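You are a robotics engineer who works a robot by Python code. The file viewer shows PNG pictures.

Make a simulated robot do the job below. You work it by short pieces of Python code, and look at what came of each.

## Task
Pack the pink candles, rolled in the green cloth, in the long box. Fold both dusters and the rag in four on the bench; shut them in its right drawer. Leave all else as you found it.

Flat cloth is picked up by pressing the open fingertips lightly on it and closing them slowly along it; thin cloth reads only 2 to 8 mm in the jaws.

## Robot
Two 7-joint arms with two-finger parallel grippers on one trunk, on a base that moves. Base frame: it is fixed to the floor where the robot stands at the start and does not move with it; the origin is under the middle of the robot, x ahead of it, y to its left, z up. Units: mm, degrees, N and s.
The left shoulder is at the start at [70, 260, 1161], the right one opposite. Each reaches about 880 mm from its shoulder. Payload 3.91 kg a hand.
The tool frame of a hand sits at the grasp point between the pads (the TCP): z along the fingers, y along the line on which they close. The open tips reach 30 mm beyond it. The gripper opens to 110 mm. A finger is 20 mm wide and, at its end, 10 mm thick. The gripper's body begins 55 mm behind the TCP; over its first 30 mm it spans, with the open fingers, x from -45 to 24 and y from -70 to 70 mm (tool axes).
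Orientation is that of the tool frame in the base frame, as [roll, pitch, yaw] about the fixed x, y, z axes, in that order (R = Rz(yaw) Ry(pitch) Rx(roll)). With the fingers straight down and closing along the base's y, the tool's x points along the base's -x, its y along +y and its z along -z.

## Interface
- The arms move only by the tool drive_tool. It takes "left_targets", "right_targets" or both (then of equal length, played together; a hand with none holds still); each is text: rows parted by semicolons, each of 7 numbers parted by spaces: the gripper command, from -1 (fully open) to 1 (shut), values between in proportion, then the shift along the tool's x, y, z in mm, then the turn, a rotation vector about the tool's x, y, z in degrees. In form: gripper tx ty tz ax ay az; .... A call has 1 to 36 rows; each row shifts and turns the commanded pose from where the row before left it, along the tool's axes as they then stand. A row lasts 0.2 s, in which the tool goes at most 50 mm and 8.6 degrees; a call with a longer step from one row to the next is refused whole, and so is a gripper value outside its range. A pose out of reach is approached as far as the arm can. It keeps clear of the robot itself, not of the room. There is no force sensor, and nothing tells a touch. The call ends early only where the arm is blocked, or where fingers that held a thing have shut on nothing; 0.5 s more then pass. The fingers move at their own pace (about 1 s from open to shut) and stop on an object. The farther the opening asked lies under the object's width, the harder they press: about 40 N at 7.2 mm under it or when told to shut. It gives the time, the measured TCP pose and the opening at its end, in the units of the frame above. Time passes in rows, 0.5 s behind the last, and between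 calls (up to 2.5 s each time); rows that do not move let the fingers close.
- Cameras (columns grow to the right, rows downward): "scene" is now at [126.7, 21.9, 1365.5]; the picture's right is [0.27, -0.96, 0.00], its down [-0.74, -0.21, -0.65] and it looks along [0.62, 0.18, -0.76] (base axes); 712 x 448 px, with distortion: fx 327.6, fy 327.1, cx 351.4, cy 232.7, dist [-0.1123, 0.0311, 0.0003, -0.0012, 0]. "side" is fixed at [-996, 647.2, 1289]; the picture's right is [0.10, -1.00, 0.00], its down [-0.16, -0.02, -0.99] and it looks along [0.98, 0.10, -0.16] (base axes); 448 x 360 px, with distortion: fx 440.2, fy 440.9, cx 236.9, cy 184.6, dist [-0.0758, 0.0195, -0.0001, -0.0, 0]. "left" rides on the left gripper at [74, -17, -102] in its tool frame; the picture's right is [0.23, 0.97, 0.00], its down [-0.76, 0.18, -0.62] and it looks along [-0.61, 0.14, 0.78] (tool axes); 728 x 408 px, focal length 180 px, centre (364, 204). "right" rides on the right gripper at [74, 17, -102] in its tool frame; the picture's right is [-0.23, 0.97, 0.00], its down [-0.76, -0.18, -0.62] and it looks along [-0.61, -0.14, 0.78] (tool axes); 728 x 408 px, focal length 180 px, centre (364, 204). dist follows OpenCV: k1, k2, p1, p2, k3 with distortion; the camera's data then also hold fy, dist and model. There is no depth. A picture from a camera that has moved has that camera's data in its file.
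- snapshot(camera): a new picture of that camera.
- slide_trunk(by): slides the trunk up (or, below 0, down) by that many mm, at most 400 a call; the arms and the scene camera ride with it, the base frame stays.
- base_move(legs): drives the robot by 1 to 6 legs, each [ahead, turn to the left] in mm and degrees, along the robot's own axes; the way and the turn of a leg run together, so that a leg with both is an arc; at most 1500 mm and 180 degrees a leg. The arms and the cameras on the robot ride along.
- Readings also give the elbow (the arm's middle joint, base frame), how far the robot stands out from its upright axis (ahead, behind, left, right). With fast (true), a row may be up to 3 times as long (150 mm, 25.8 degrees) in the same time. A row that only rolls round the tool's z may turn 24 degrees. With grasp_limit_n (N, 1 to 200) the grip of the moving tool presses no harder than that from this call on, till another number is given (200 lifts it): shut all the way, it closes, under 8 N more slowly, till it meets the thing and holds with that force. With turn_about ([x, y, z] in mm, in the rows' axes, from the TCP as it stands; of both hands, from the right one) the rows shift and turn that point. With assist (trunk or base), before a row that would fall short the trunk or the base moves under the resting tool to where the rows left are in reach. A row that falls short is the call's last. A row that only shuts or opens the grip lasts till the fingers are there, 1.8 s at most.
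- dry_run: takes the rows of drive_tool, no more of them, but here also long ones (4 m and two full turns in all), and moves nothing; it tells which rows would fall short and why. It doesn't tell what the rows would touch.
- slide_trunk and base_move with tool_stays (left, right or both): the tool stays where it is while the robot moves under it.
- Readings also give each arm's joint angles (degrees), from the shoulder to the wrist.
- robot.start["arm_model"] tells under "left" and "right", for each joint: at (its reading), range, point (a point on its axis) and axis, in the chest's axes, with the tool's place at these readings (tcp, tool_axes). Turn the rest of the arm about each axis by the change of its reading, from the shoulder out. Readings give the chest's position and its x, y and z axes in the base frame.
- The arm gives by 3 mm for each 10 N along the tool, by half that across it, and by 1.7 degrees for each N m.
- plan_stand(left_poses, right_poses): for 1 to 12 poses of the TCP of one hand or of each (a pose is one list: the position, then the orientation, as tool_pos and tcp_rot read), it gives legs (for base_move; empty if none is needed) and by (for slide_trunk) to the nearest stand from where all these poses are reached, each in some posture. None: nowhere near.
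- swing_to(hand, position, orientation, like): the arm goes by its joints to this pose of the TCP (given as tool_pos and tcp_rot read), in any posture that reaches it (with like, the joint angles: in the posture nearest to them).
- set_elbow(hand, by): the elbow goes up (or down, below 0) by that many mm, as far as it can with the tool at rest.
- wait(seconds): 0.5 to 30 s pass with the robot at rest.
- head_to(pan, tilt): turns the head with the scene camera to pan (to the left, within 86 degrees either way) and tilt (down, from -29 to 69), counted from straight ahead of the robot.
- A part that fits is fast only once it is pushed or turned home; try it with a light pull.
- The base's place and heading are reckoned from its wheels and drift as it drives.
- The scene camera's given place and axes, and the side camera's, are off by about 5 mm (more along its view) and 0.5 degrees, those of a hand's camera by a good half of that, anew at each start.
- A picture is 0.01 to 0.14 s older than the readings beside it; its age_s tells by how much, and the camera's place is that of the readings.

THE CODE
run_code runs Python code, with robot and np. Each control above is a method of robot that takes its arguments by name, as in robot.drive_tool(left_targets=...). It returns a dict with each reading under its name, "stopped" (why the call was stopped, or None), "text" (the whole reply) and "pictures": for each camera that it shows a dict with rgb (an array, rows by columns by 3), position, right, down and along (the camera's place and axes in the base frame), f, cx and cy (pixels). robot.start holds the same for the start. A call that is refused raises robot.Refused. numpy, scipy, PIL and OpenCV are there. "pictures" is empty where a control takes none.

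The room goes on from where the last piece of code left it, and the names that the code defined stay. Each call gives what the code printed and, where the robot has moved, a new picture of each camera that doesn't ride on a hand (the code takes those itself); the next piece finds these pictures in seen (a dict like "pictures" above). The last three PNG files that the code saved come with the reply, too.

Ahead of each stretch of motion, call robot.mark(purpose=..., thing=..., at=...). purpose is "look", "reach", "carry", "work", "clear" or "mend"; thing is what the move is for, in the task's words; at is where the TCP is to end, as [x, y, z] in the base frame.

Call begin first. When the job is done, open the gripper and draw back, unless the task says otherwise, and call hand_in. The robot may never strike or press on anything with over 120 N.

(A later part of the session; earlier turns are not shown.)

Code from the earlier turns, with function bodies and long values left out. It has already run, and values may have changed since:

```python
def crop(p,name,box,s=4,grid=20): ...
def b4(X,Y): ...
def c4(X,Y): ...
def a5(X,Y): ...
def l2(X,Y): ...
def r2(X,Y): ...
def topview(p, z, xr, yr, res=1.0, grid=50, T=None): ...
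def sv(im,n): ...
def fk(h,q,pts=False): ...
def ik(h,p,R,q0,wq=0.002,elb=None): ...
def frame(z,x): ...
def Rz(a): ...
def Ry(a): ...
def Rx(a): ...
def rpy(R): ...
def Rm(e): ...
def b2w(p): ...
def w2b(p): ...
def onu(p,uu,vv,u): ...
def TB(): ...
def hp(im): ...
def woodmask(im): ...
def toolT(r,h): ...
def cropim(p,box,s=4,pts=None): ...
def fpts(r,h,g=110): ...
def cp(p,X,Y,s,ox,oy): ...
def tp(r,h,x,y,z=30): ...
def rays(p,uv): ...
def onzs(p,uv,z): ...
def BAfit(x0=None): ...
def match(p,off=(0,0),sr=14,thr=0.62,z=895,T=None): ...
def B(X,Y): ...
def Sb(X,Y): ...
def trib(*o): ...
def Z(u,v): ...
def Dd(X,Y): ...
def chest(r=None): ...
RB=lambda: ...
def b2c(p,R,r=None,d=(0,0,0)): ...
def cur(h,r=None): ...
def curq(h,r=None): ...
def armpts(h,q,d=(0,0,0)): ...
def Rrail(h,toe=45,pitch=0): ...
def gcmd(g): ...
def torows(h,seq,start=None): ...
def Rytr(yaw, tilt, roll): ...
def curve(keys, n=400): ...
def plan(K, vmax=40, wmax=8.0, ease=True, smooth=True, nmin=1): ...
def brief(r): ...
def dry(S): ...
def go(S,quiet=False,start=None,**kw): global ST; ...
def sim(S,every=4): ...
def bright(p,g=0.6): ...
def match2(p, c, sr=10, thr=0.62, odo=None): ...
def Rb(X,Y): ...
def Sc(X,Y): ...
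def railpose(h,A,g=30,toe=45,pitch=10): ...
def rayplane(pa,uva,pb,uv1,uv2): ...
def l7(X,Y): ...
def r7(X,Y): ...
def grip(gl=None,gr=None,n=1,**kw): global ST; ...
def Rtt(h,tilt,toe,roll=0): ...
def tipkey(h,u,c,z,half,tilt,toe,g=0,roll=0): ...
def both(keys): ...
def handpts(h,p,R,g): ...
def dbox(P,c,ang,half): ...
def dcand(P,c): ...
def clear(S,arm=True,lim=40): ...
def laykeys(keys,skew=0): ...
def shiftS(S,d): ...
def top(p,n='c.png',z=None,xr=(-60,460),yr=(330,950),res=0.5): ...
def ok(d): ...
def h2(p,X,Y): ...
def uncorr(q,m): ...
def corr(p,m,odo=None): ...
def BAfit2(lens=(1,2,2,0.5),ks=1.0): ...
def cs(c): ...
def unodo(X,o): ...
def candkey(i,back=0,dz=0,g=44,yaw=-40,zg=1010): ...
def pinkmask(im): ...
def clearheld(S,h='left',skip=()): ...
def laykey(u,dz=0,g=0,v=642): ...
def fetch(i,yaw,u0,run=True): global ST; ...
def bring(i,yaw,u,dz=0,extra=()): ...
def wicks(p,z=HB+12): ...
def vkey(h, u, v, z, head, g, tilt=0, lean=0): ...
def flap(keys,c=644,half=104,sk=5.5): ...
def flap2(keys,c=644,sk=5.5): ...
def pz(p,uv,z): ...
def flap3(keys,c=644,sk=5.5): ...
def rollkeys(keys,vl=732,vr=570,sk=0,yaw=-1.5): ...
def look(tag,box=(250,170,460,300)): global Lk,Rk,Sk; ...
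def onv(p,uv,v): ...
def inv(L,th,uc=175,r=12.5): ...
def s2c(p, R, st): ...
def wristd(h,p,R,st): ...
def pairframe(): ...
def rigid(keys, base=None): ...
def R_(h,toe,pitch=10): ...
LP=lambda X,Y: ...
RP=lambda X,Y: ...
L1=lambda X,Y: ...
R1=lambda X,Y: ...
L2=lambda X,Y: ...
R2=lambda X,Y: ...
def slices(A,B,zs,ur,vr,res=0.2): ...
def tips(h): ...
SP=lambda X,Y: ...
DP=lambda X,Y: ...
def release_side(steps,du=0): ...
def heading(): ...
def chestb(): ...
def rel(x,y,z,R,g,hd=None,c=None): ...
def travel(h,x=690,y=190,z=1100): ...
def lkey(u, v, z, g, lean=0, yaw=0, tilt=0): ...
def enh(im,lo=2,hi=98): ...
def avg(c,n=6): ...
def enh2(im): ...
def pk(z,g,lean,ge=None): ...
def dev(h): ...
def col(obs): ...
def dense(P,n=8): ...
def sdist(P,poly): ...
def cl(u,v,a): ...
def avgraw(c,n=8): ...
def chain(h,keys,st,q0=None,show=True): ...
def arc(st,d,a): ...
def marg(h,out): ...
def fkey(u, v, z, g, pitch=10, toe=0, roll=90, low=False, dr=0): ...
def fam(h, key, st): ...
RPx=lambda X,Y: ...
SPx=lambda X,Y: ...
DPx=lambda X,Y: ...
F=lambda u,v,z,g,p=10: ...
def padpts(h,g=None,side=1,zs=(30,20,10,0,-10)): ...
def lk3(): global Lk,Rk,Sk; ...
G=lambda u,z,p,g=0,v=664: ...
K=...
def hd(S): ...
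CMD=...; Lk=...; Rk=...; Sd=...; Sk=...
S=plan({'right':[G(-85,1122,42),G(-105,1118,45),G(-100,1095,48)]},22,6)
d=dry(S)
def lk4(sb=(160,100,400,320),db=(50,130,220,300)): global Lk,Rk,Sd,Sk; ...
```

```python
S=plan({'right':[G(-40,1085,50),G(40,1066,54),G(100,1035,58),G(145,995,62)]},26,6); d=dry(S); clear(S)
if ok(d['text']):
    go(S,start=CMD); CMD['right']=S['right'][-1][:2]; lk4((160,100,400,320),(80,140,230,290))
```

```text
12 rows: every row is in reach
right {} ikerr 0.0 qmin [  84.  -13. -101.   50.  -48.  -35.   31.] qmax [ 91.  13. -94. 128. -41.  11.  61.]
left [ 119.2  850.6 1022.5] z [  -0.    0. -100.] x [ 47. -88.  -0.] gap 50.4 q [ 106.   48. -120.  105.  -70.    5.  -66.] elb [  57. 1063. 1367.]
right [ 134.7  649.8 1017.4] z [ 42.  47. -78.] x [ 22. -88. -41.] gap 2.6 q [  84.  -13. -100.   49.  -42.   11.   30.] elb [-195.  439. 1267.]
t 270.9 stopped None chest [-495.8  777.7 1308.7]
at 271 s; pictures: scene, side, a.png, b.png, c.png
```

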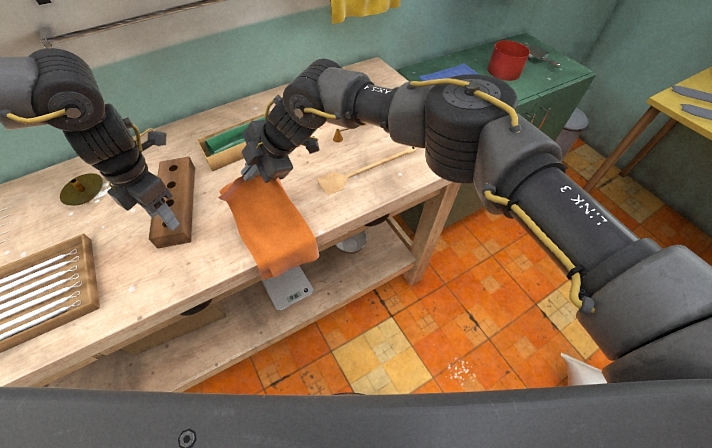

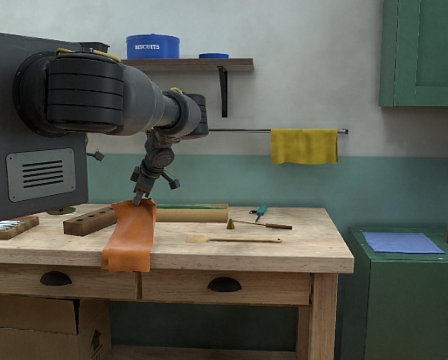

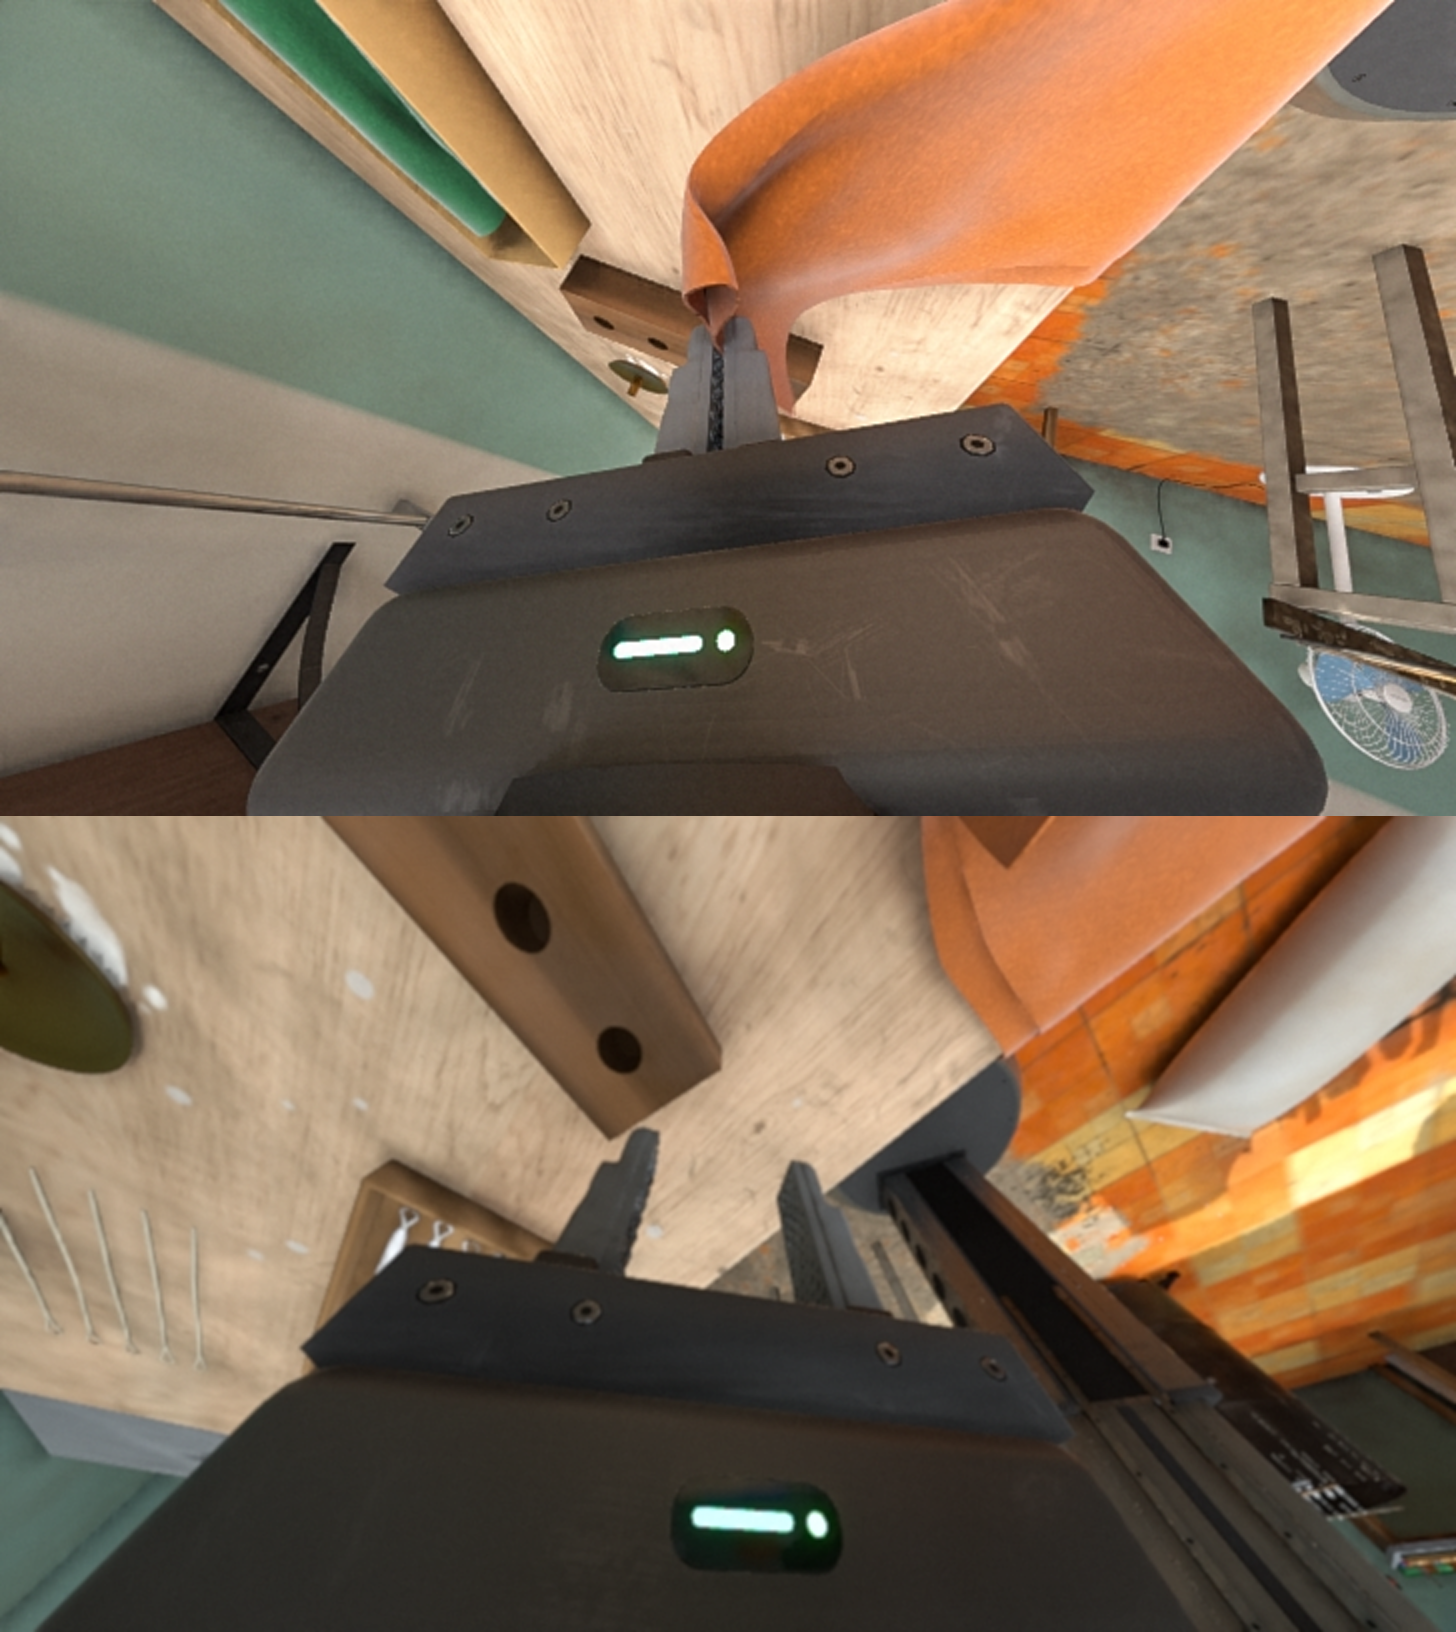

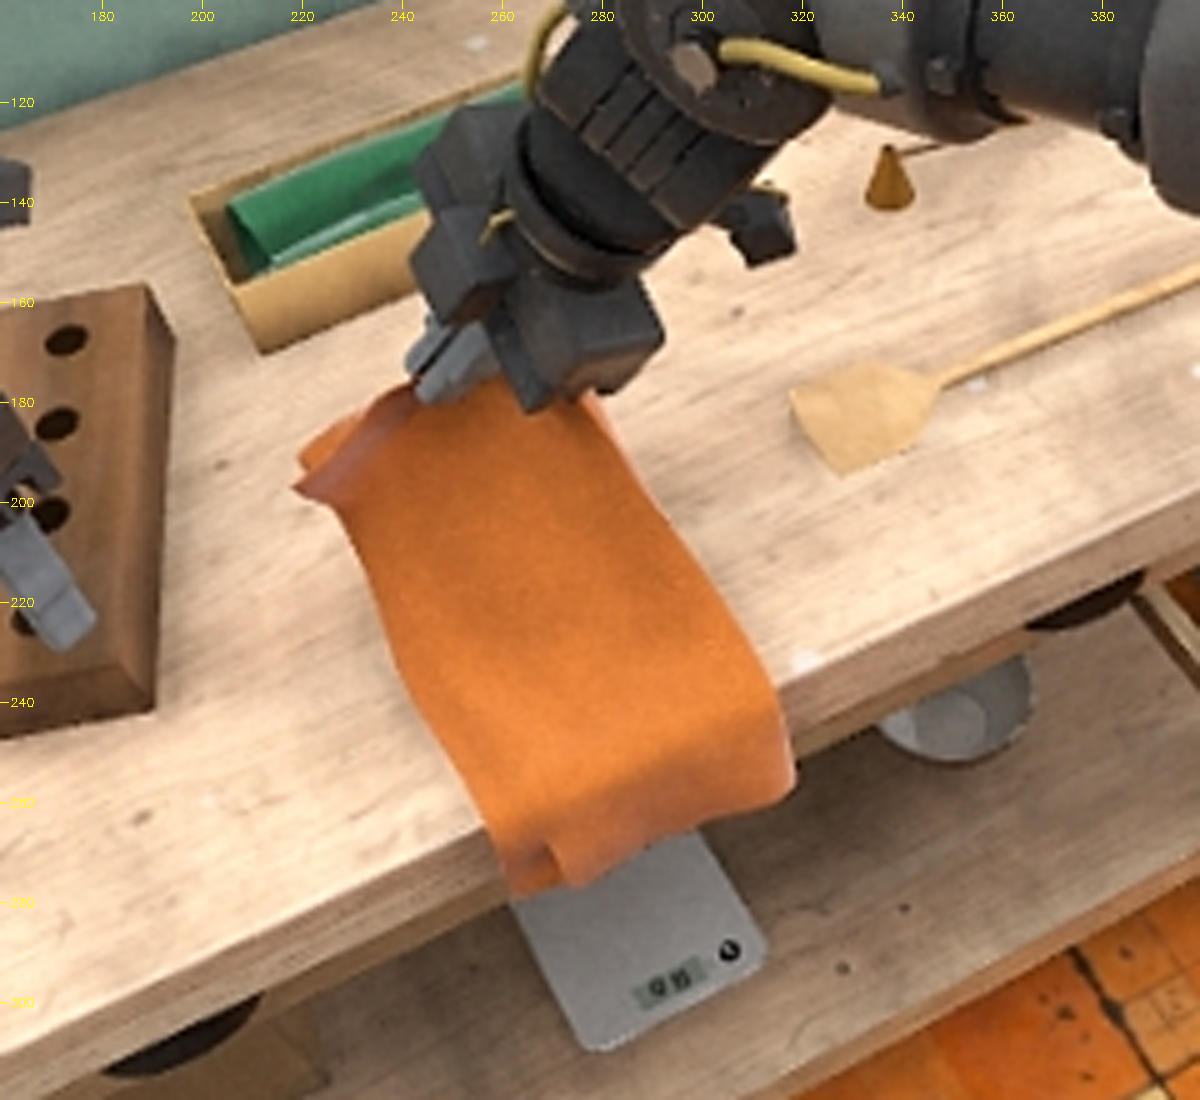

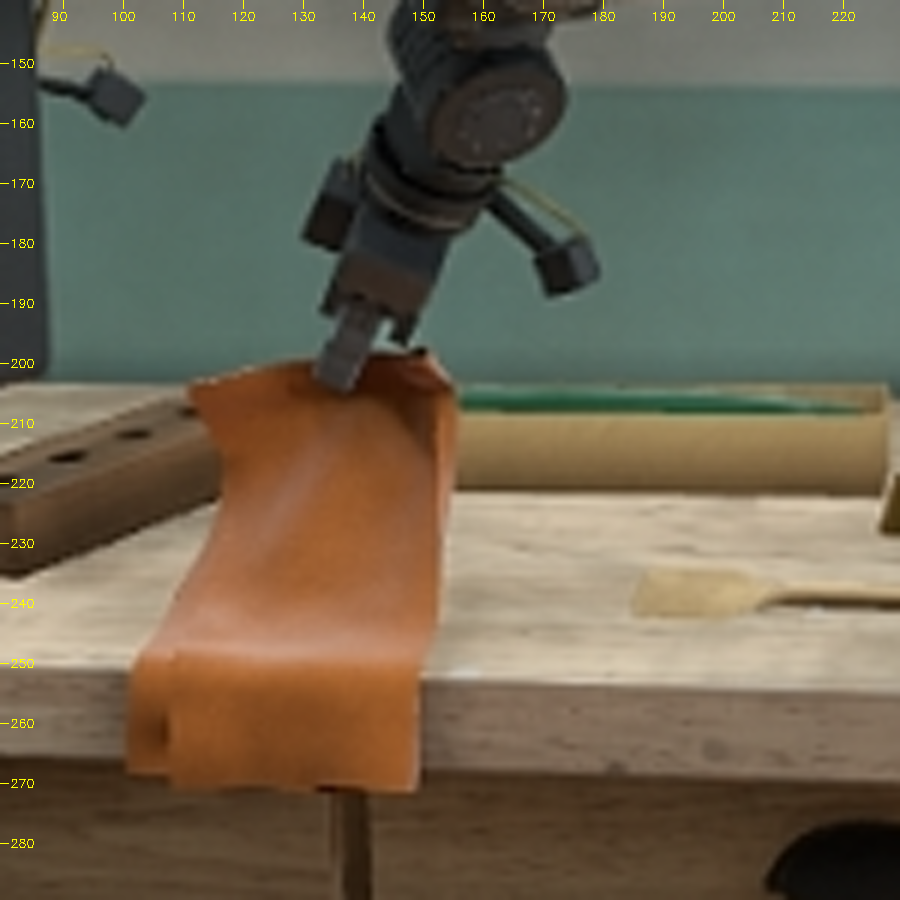

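```python
S=plan({'right':[G(165,999,57),G(181,998,52),G(178,980,52),G(166,966,54)]},16,5); d=dry(S); clear(S)
if ok(d['text']):
    go(S,start=CMD); CMD['right']=S['right'][-1][:2]; lk4((160,100,400,320),(80,140,230,290))
```

```text
6 rows: every row is in reach
right {} ikerr 0.0 qmin [  79.  -13. -100.   46.  -40.    6.   23.] qmax [  84.  -13. -100.   48.  -32.   10.   29.]
left [ 119.2  850.5 1022.4] z [  -0.    0. -100.] x [ 47. -88.  -0.] gap 50.4 q [ 106.   48. -120.  105.  -70.    5.  -66.] elb [  57. 1063. 1367.]
right [151.9 650.  986.4] z [ 52.  47. -71.] x [ 28. -88. -38.] gap 2.6 q [  79.  -13. -101.   48.  -32.    6.   24.] elb [-200.  440. 1234.]
t 272.6 stopped None chest [-495.7  777.6 1308.7]
at 273 s; pictures: scene, side, a.png, b.png, c.png
```

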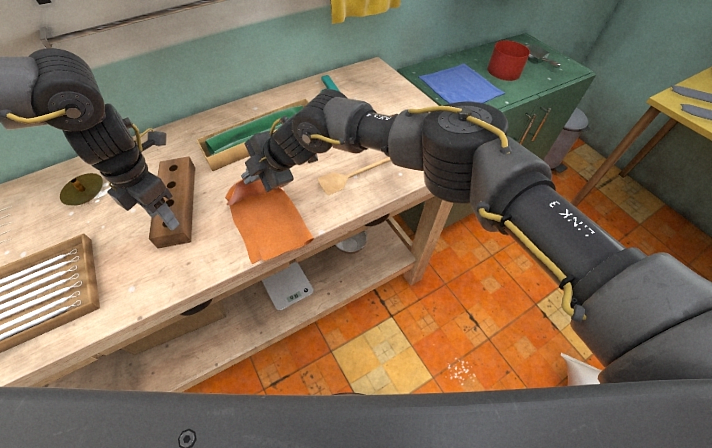

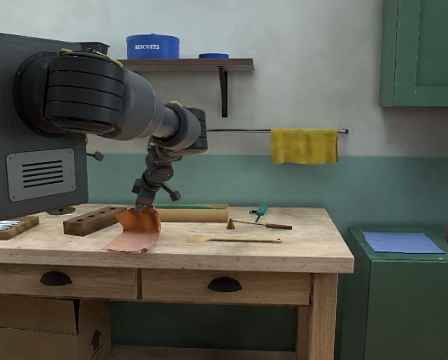

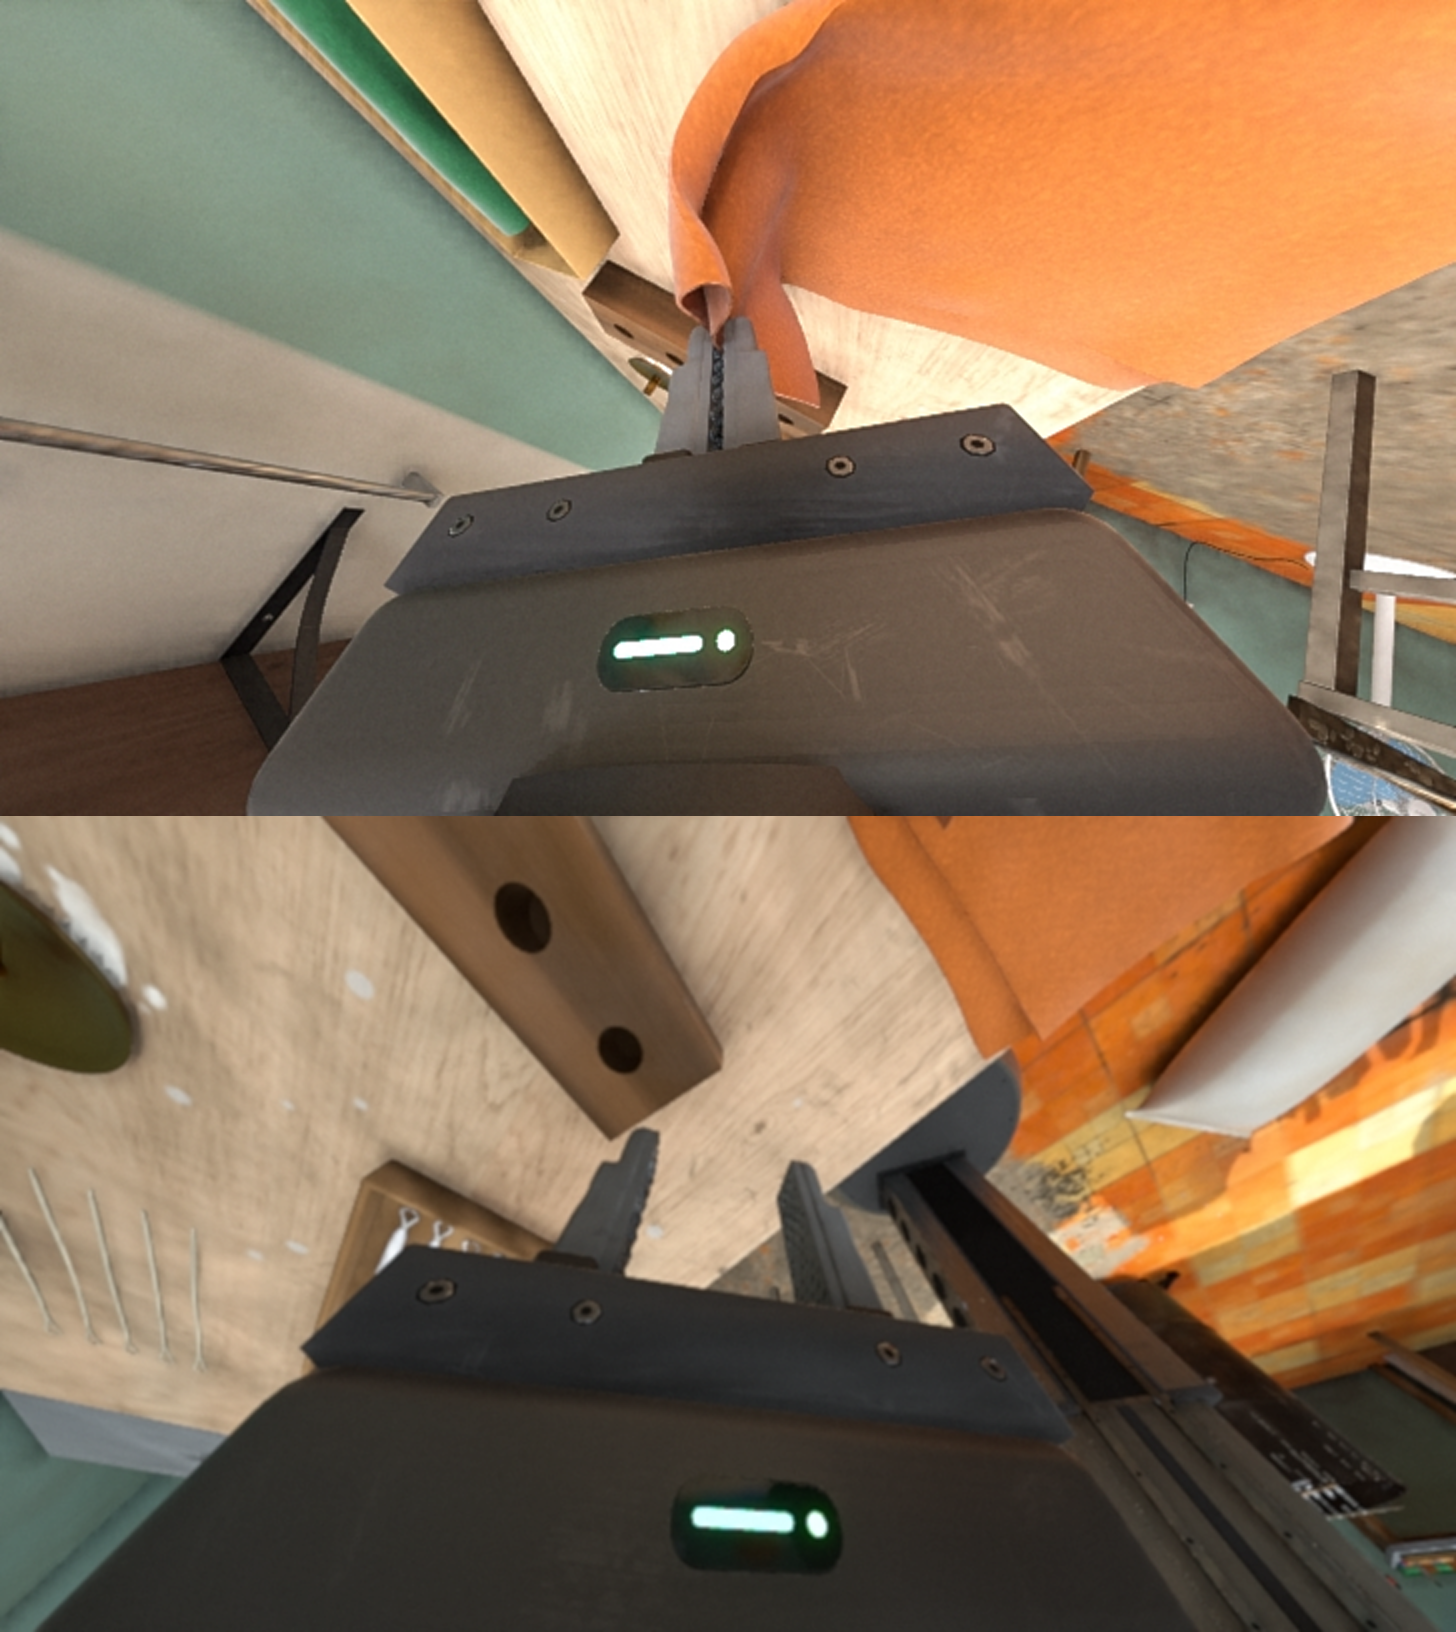

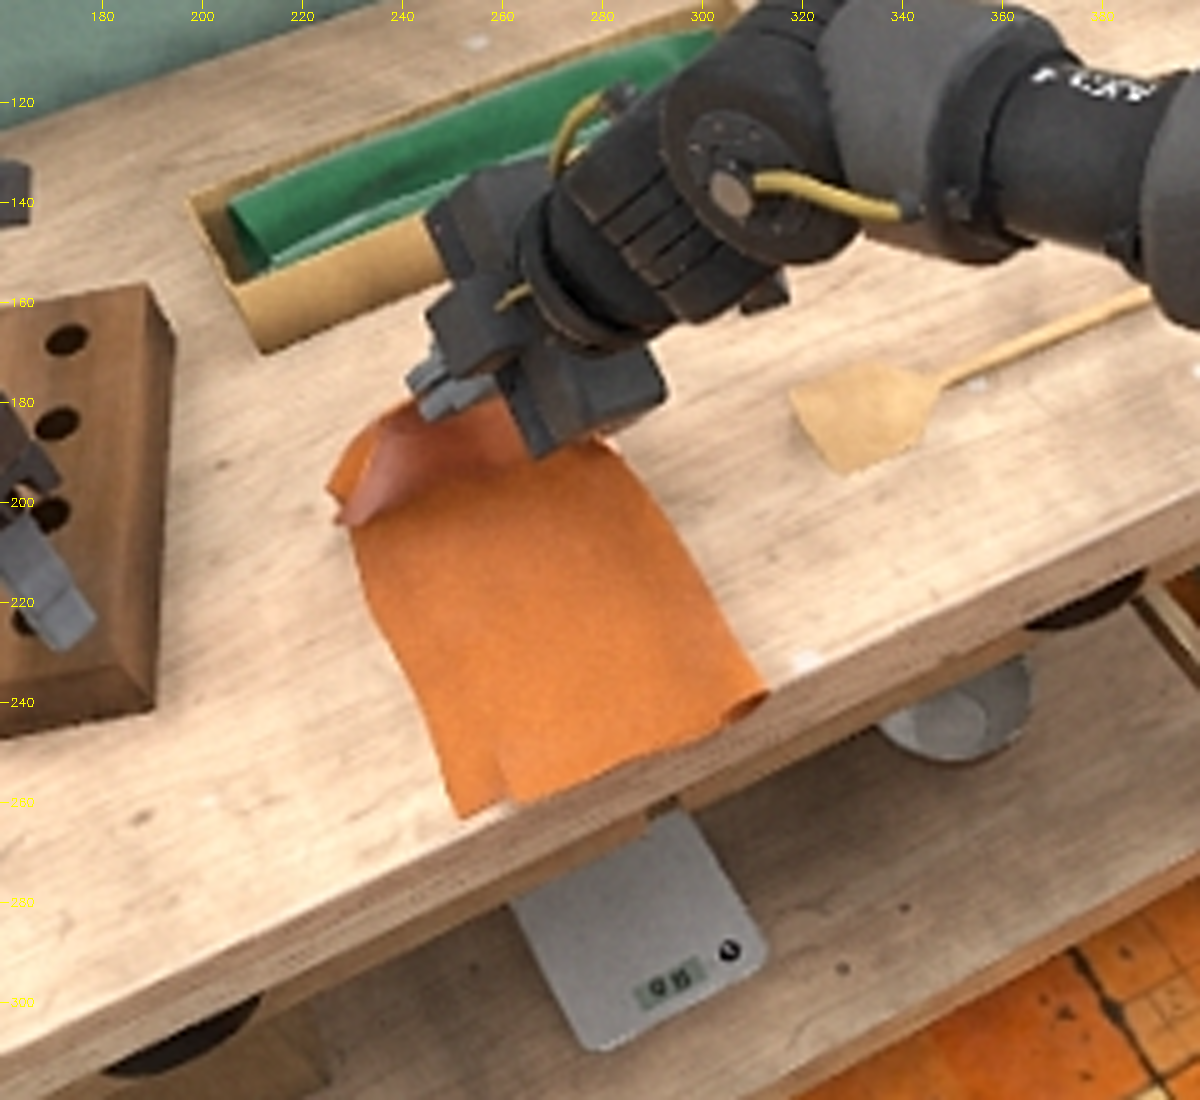

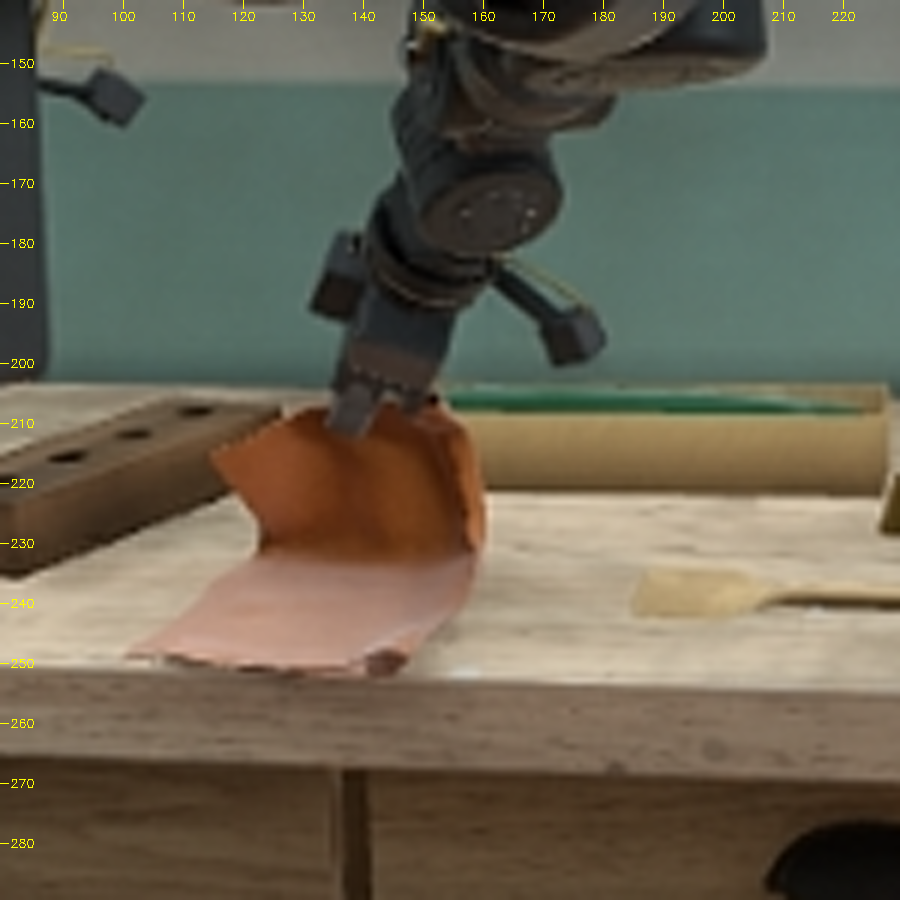

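```python
S=plan({'right':[G(135,977,48),G(95,975,40),G(56,952,30),G(28,918,20)]},24,6); d=dry(S); clear(S)
if ok(d['text']):
    go(S,start=CMD); CMD['right']=S['right'][-1][:2]; lk4((200,150,360,290),(80,180,230,290)); top(Sk,'b.png',z=885,xr=(-60,220),yr=(520,820),res=0.3)
```

```text
9 rows: every row is in reach
right {'bench': (26.6, 8)} ikerr 0.0 qmin [  59.   -9. -114.   55.  -31.  -29.  -17.] qmax [  79.   10. -100.   93.   24.    1.   25.]
left [ 119.2  850.6 1022.4] z [  -0.    0. -100.] x [ 47. -88.  -0.] gap 50.4 q [ 105.   48. -120.  105.  -70.    5.  -66.] elb [  57. 1062. 1369.]
right [  5.  648.7 926.8] z [ 83.  47. -30.] x [ 44. -88. -16.] gap 2.6 q [  60.   10. -116.   90.   24.  -26.  -16.] elb [-304.  326. 1112.]
t 275.1 stopped None chest [-495.7  777.7 1311.3]
at 275 s; pictures: scene, side, a.png, c.png, b.png
```

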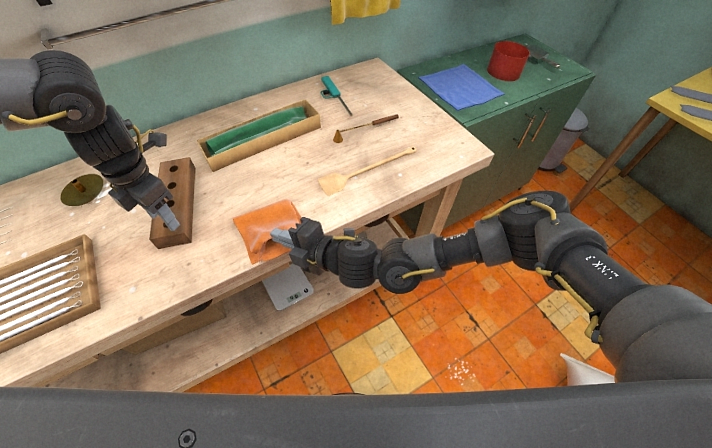

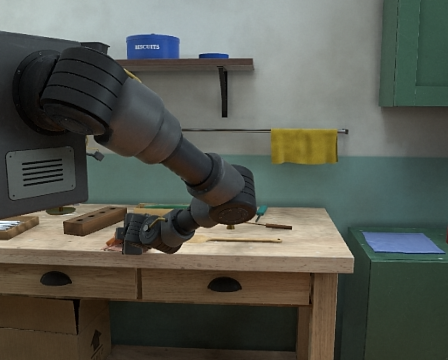

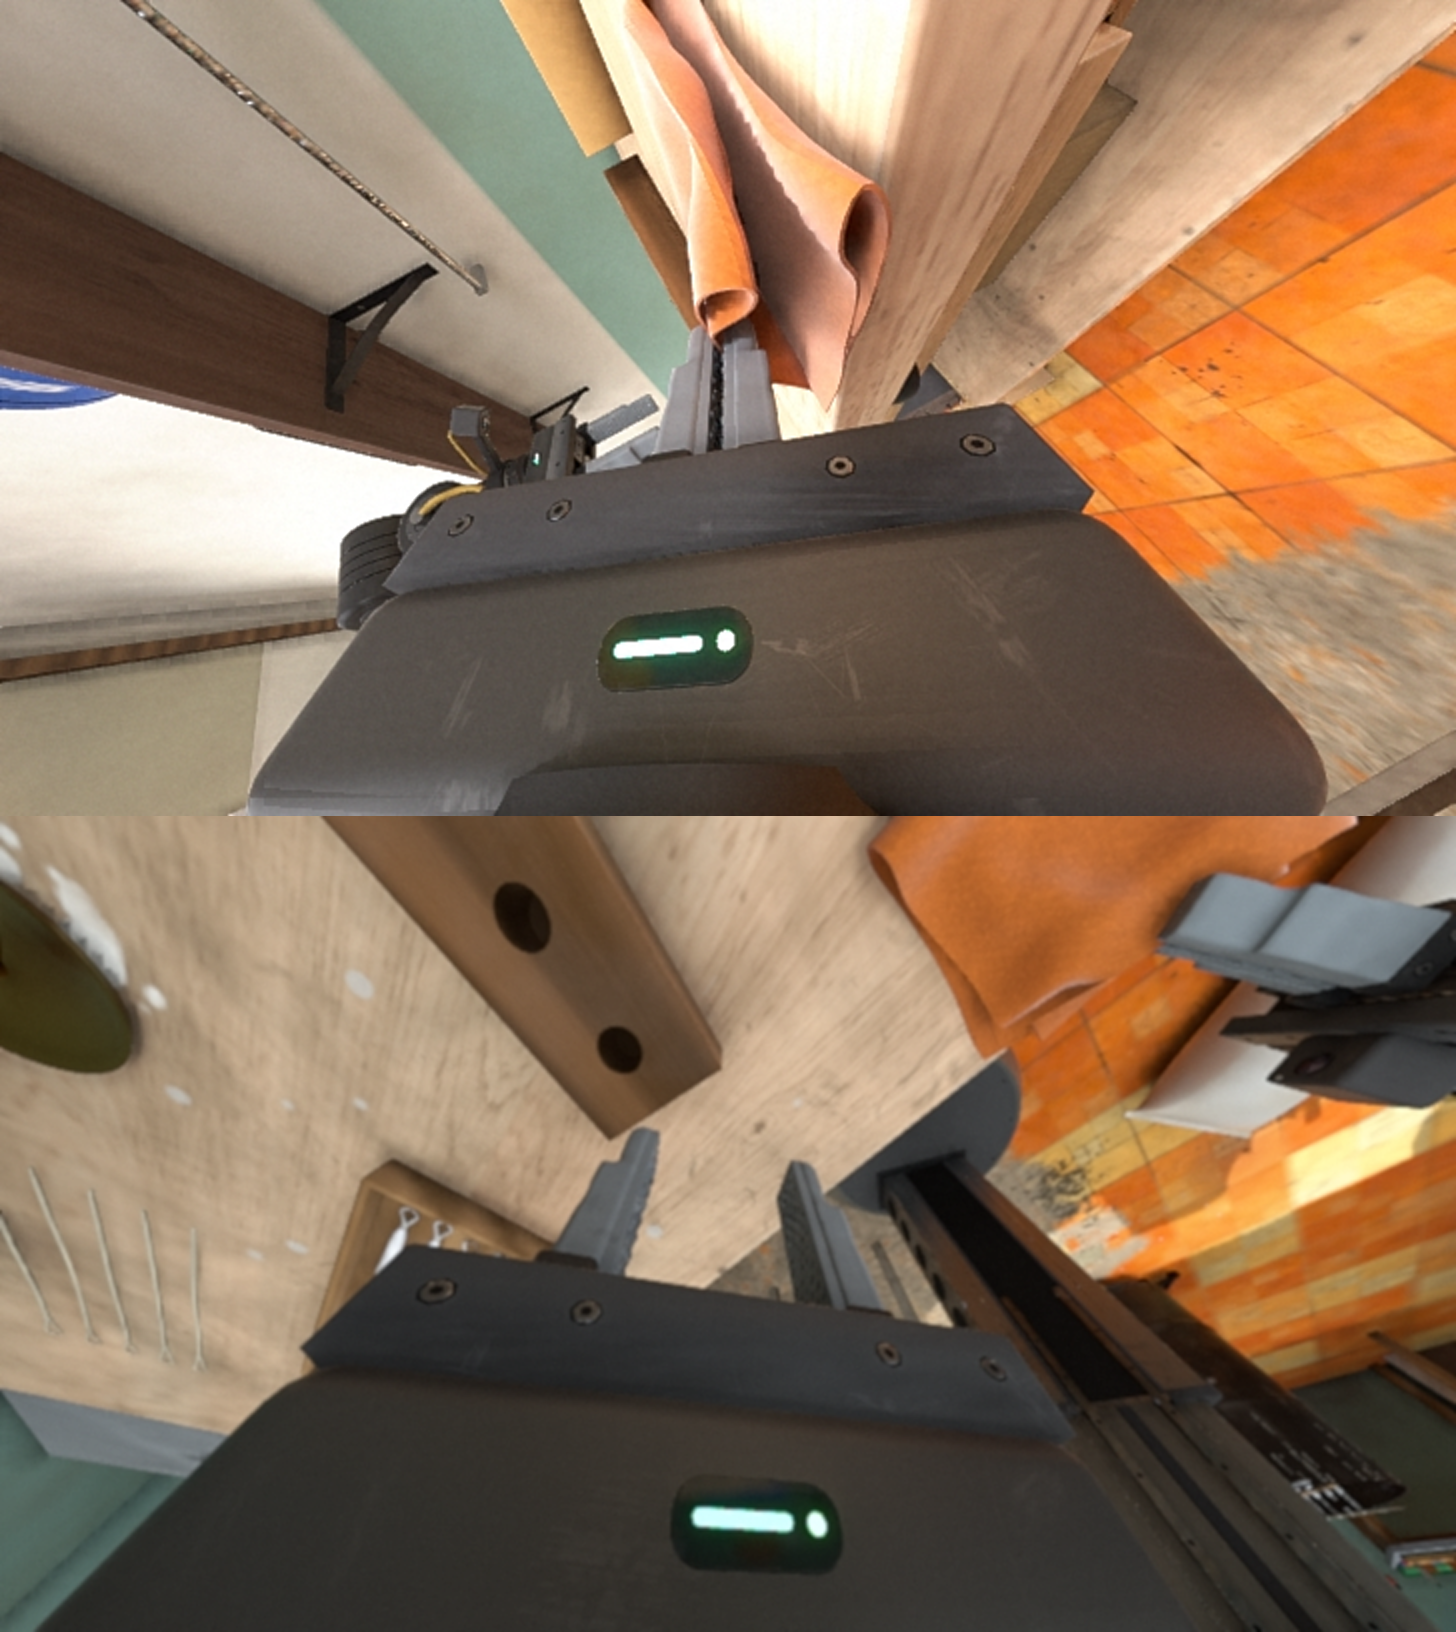

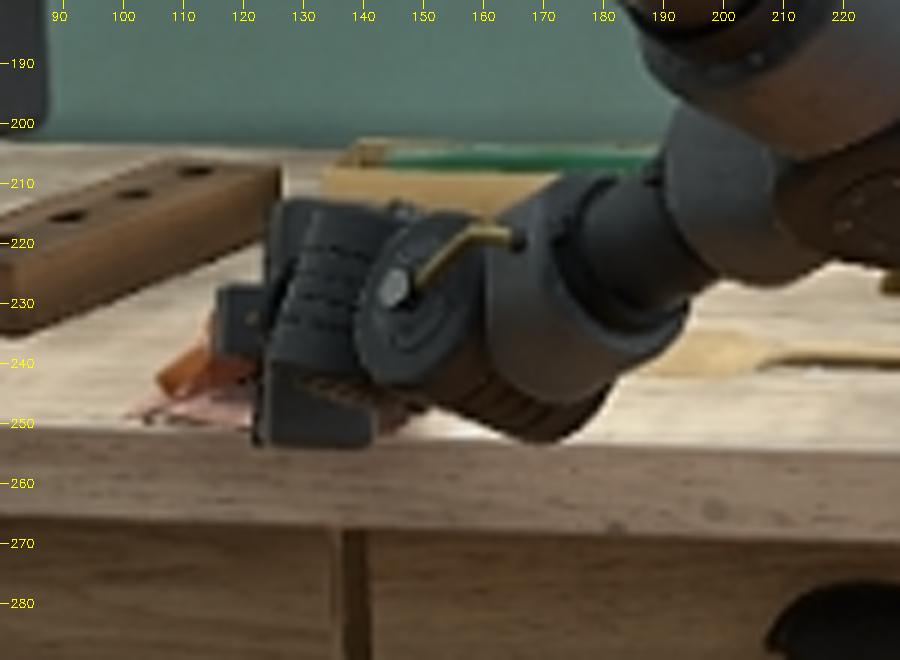

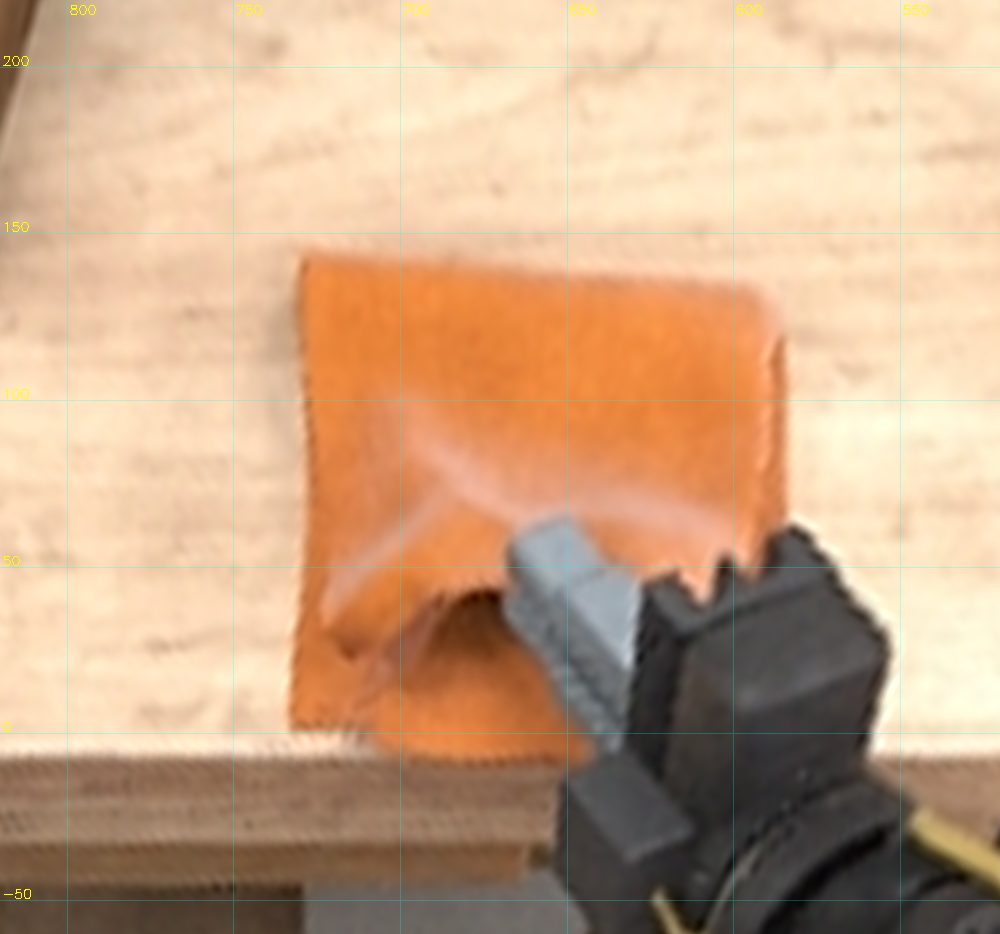

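```python
KL=[lkey(100,770,975,62,0,-35),lkey(78,680,945,70,0,-5),lkey(72,658,912,70,0,0),lkey(72,658,890,70,0,0)]
SL=plan({'left':KL},36,8)['left']+[lkey(72,658,885,70,0,0),lkey(72,658,882,70,0,0)]
SR=plan({'right':[G(16,903,16,0,662),G(9,896,14,0,661)]},9,3)['right']; SR=SR+[SR[-1]]*(len(SL)-len(SR))
S={'left':SL,'right':SR}; d=dry(S); clear(S); hd(S)
if ok(d['text']):
    go(S,start=CMD); CMD={h:S[h][-1][:2] for h in S}; dev('left'); dev('right'); lk4((200,150,360,290),(80,180,230,290)); top(Sk,'b.png',z=885,xr=(-60,220),yr=(520,820),res=0.3)
```

```text
12 rows: every row is in reach
left {'bench': (2.1, 11)} ikerr 0.0 qmin [  86.   19. -119.   83.  -70.   -1.  -61.] qmax [ 104.   46. -111.  105.  -66.    5.    5.]
right {'bench': (5.3, 4)} ikerr 0.0 qmin [  54.   10. -119.   88.   26.  -25.  -25.] qmax [  59.   10. -116.   90.   36.  -20.  -17.]
hand-hand [166, 145, 128, 111, 94, 80, 68, 60, 55, 55, 54, 55]
left [ 71.8 658.6 914.5] z [  -1.    1. -100.] x [100.   1.  -1.] gap 70.4 q [  86.   19. -112.   83.  -67.   -0.    4.] elb [  59.  872. 1275.]
right [-15.1 646.6 902. ] z [ 86.  47. -22.] x [ 46. -88. -11.] gap 2.6 q [  55.   10. -119.   87.   36.  -20.  -24.] elb [-324.  335. 1081.]
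t 277.9 stopped None chest [-496.   777.7 1311.3]
left dpos [-0.2  0.6  2.5] drot(bench axes) [0.3 0.3 0.5] tip [ 71.6 658.7 884.5] gap 70.4
right dpos [ 1.6 -0.3 -0.4] drot(bench axes) [0.  0.1 0.1] tip [ 10.6 660.7 895.5] gap 2.6
at 278 s; pictures: scene, side, a.png, c.png, b.png
```

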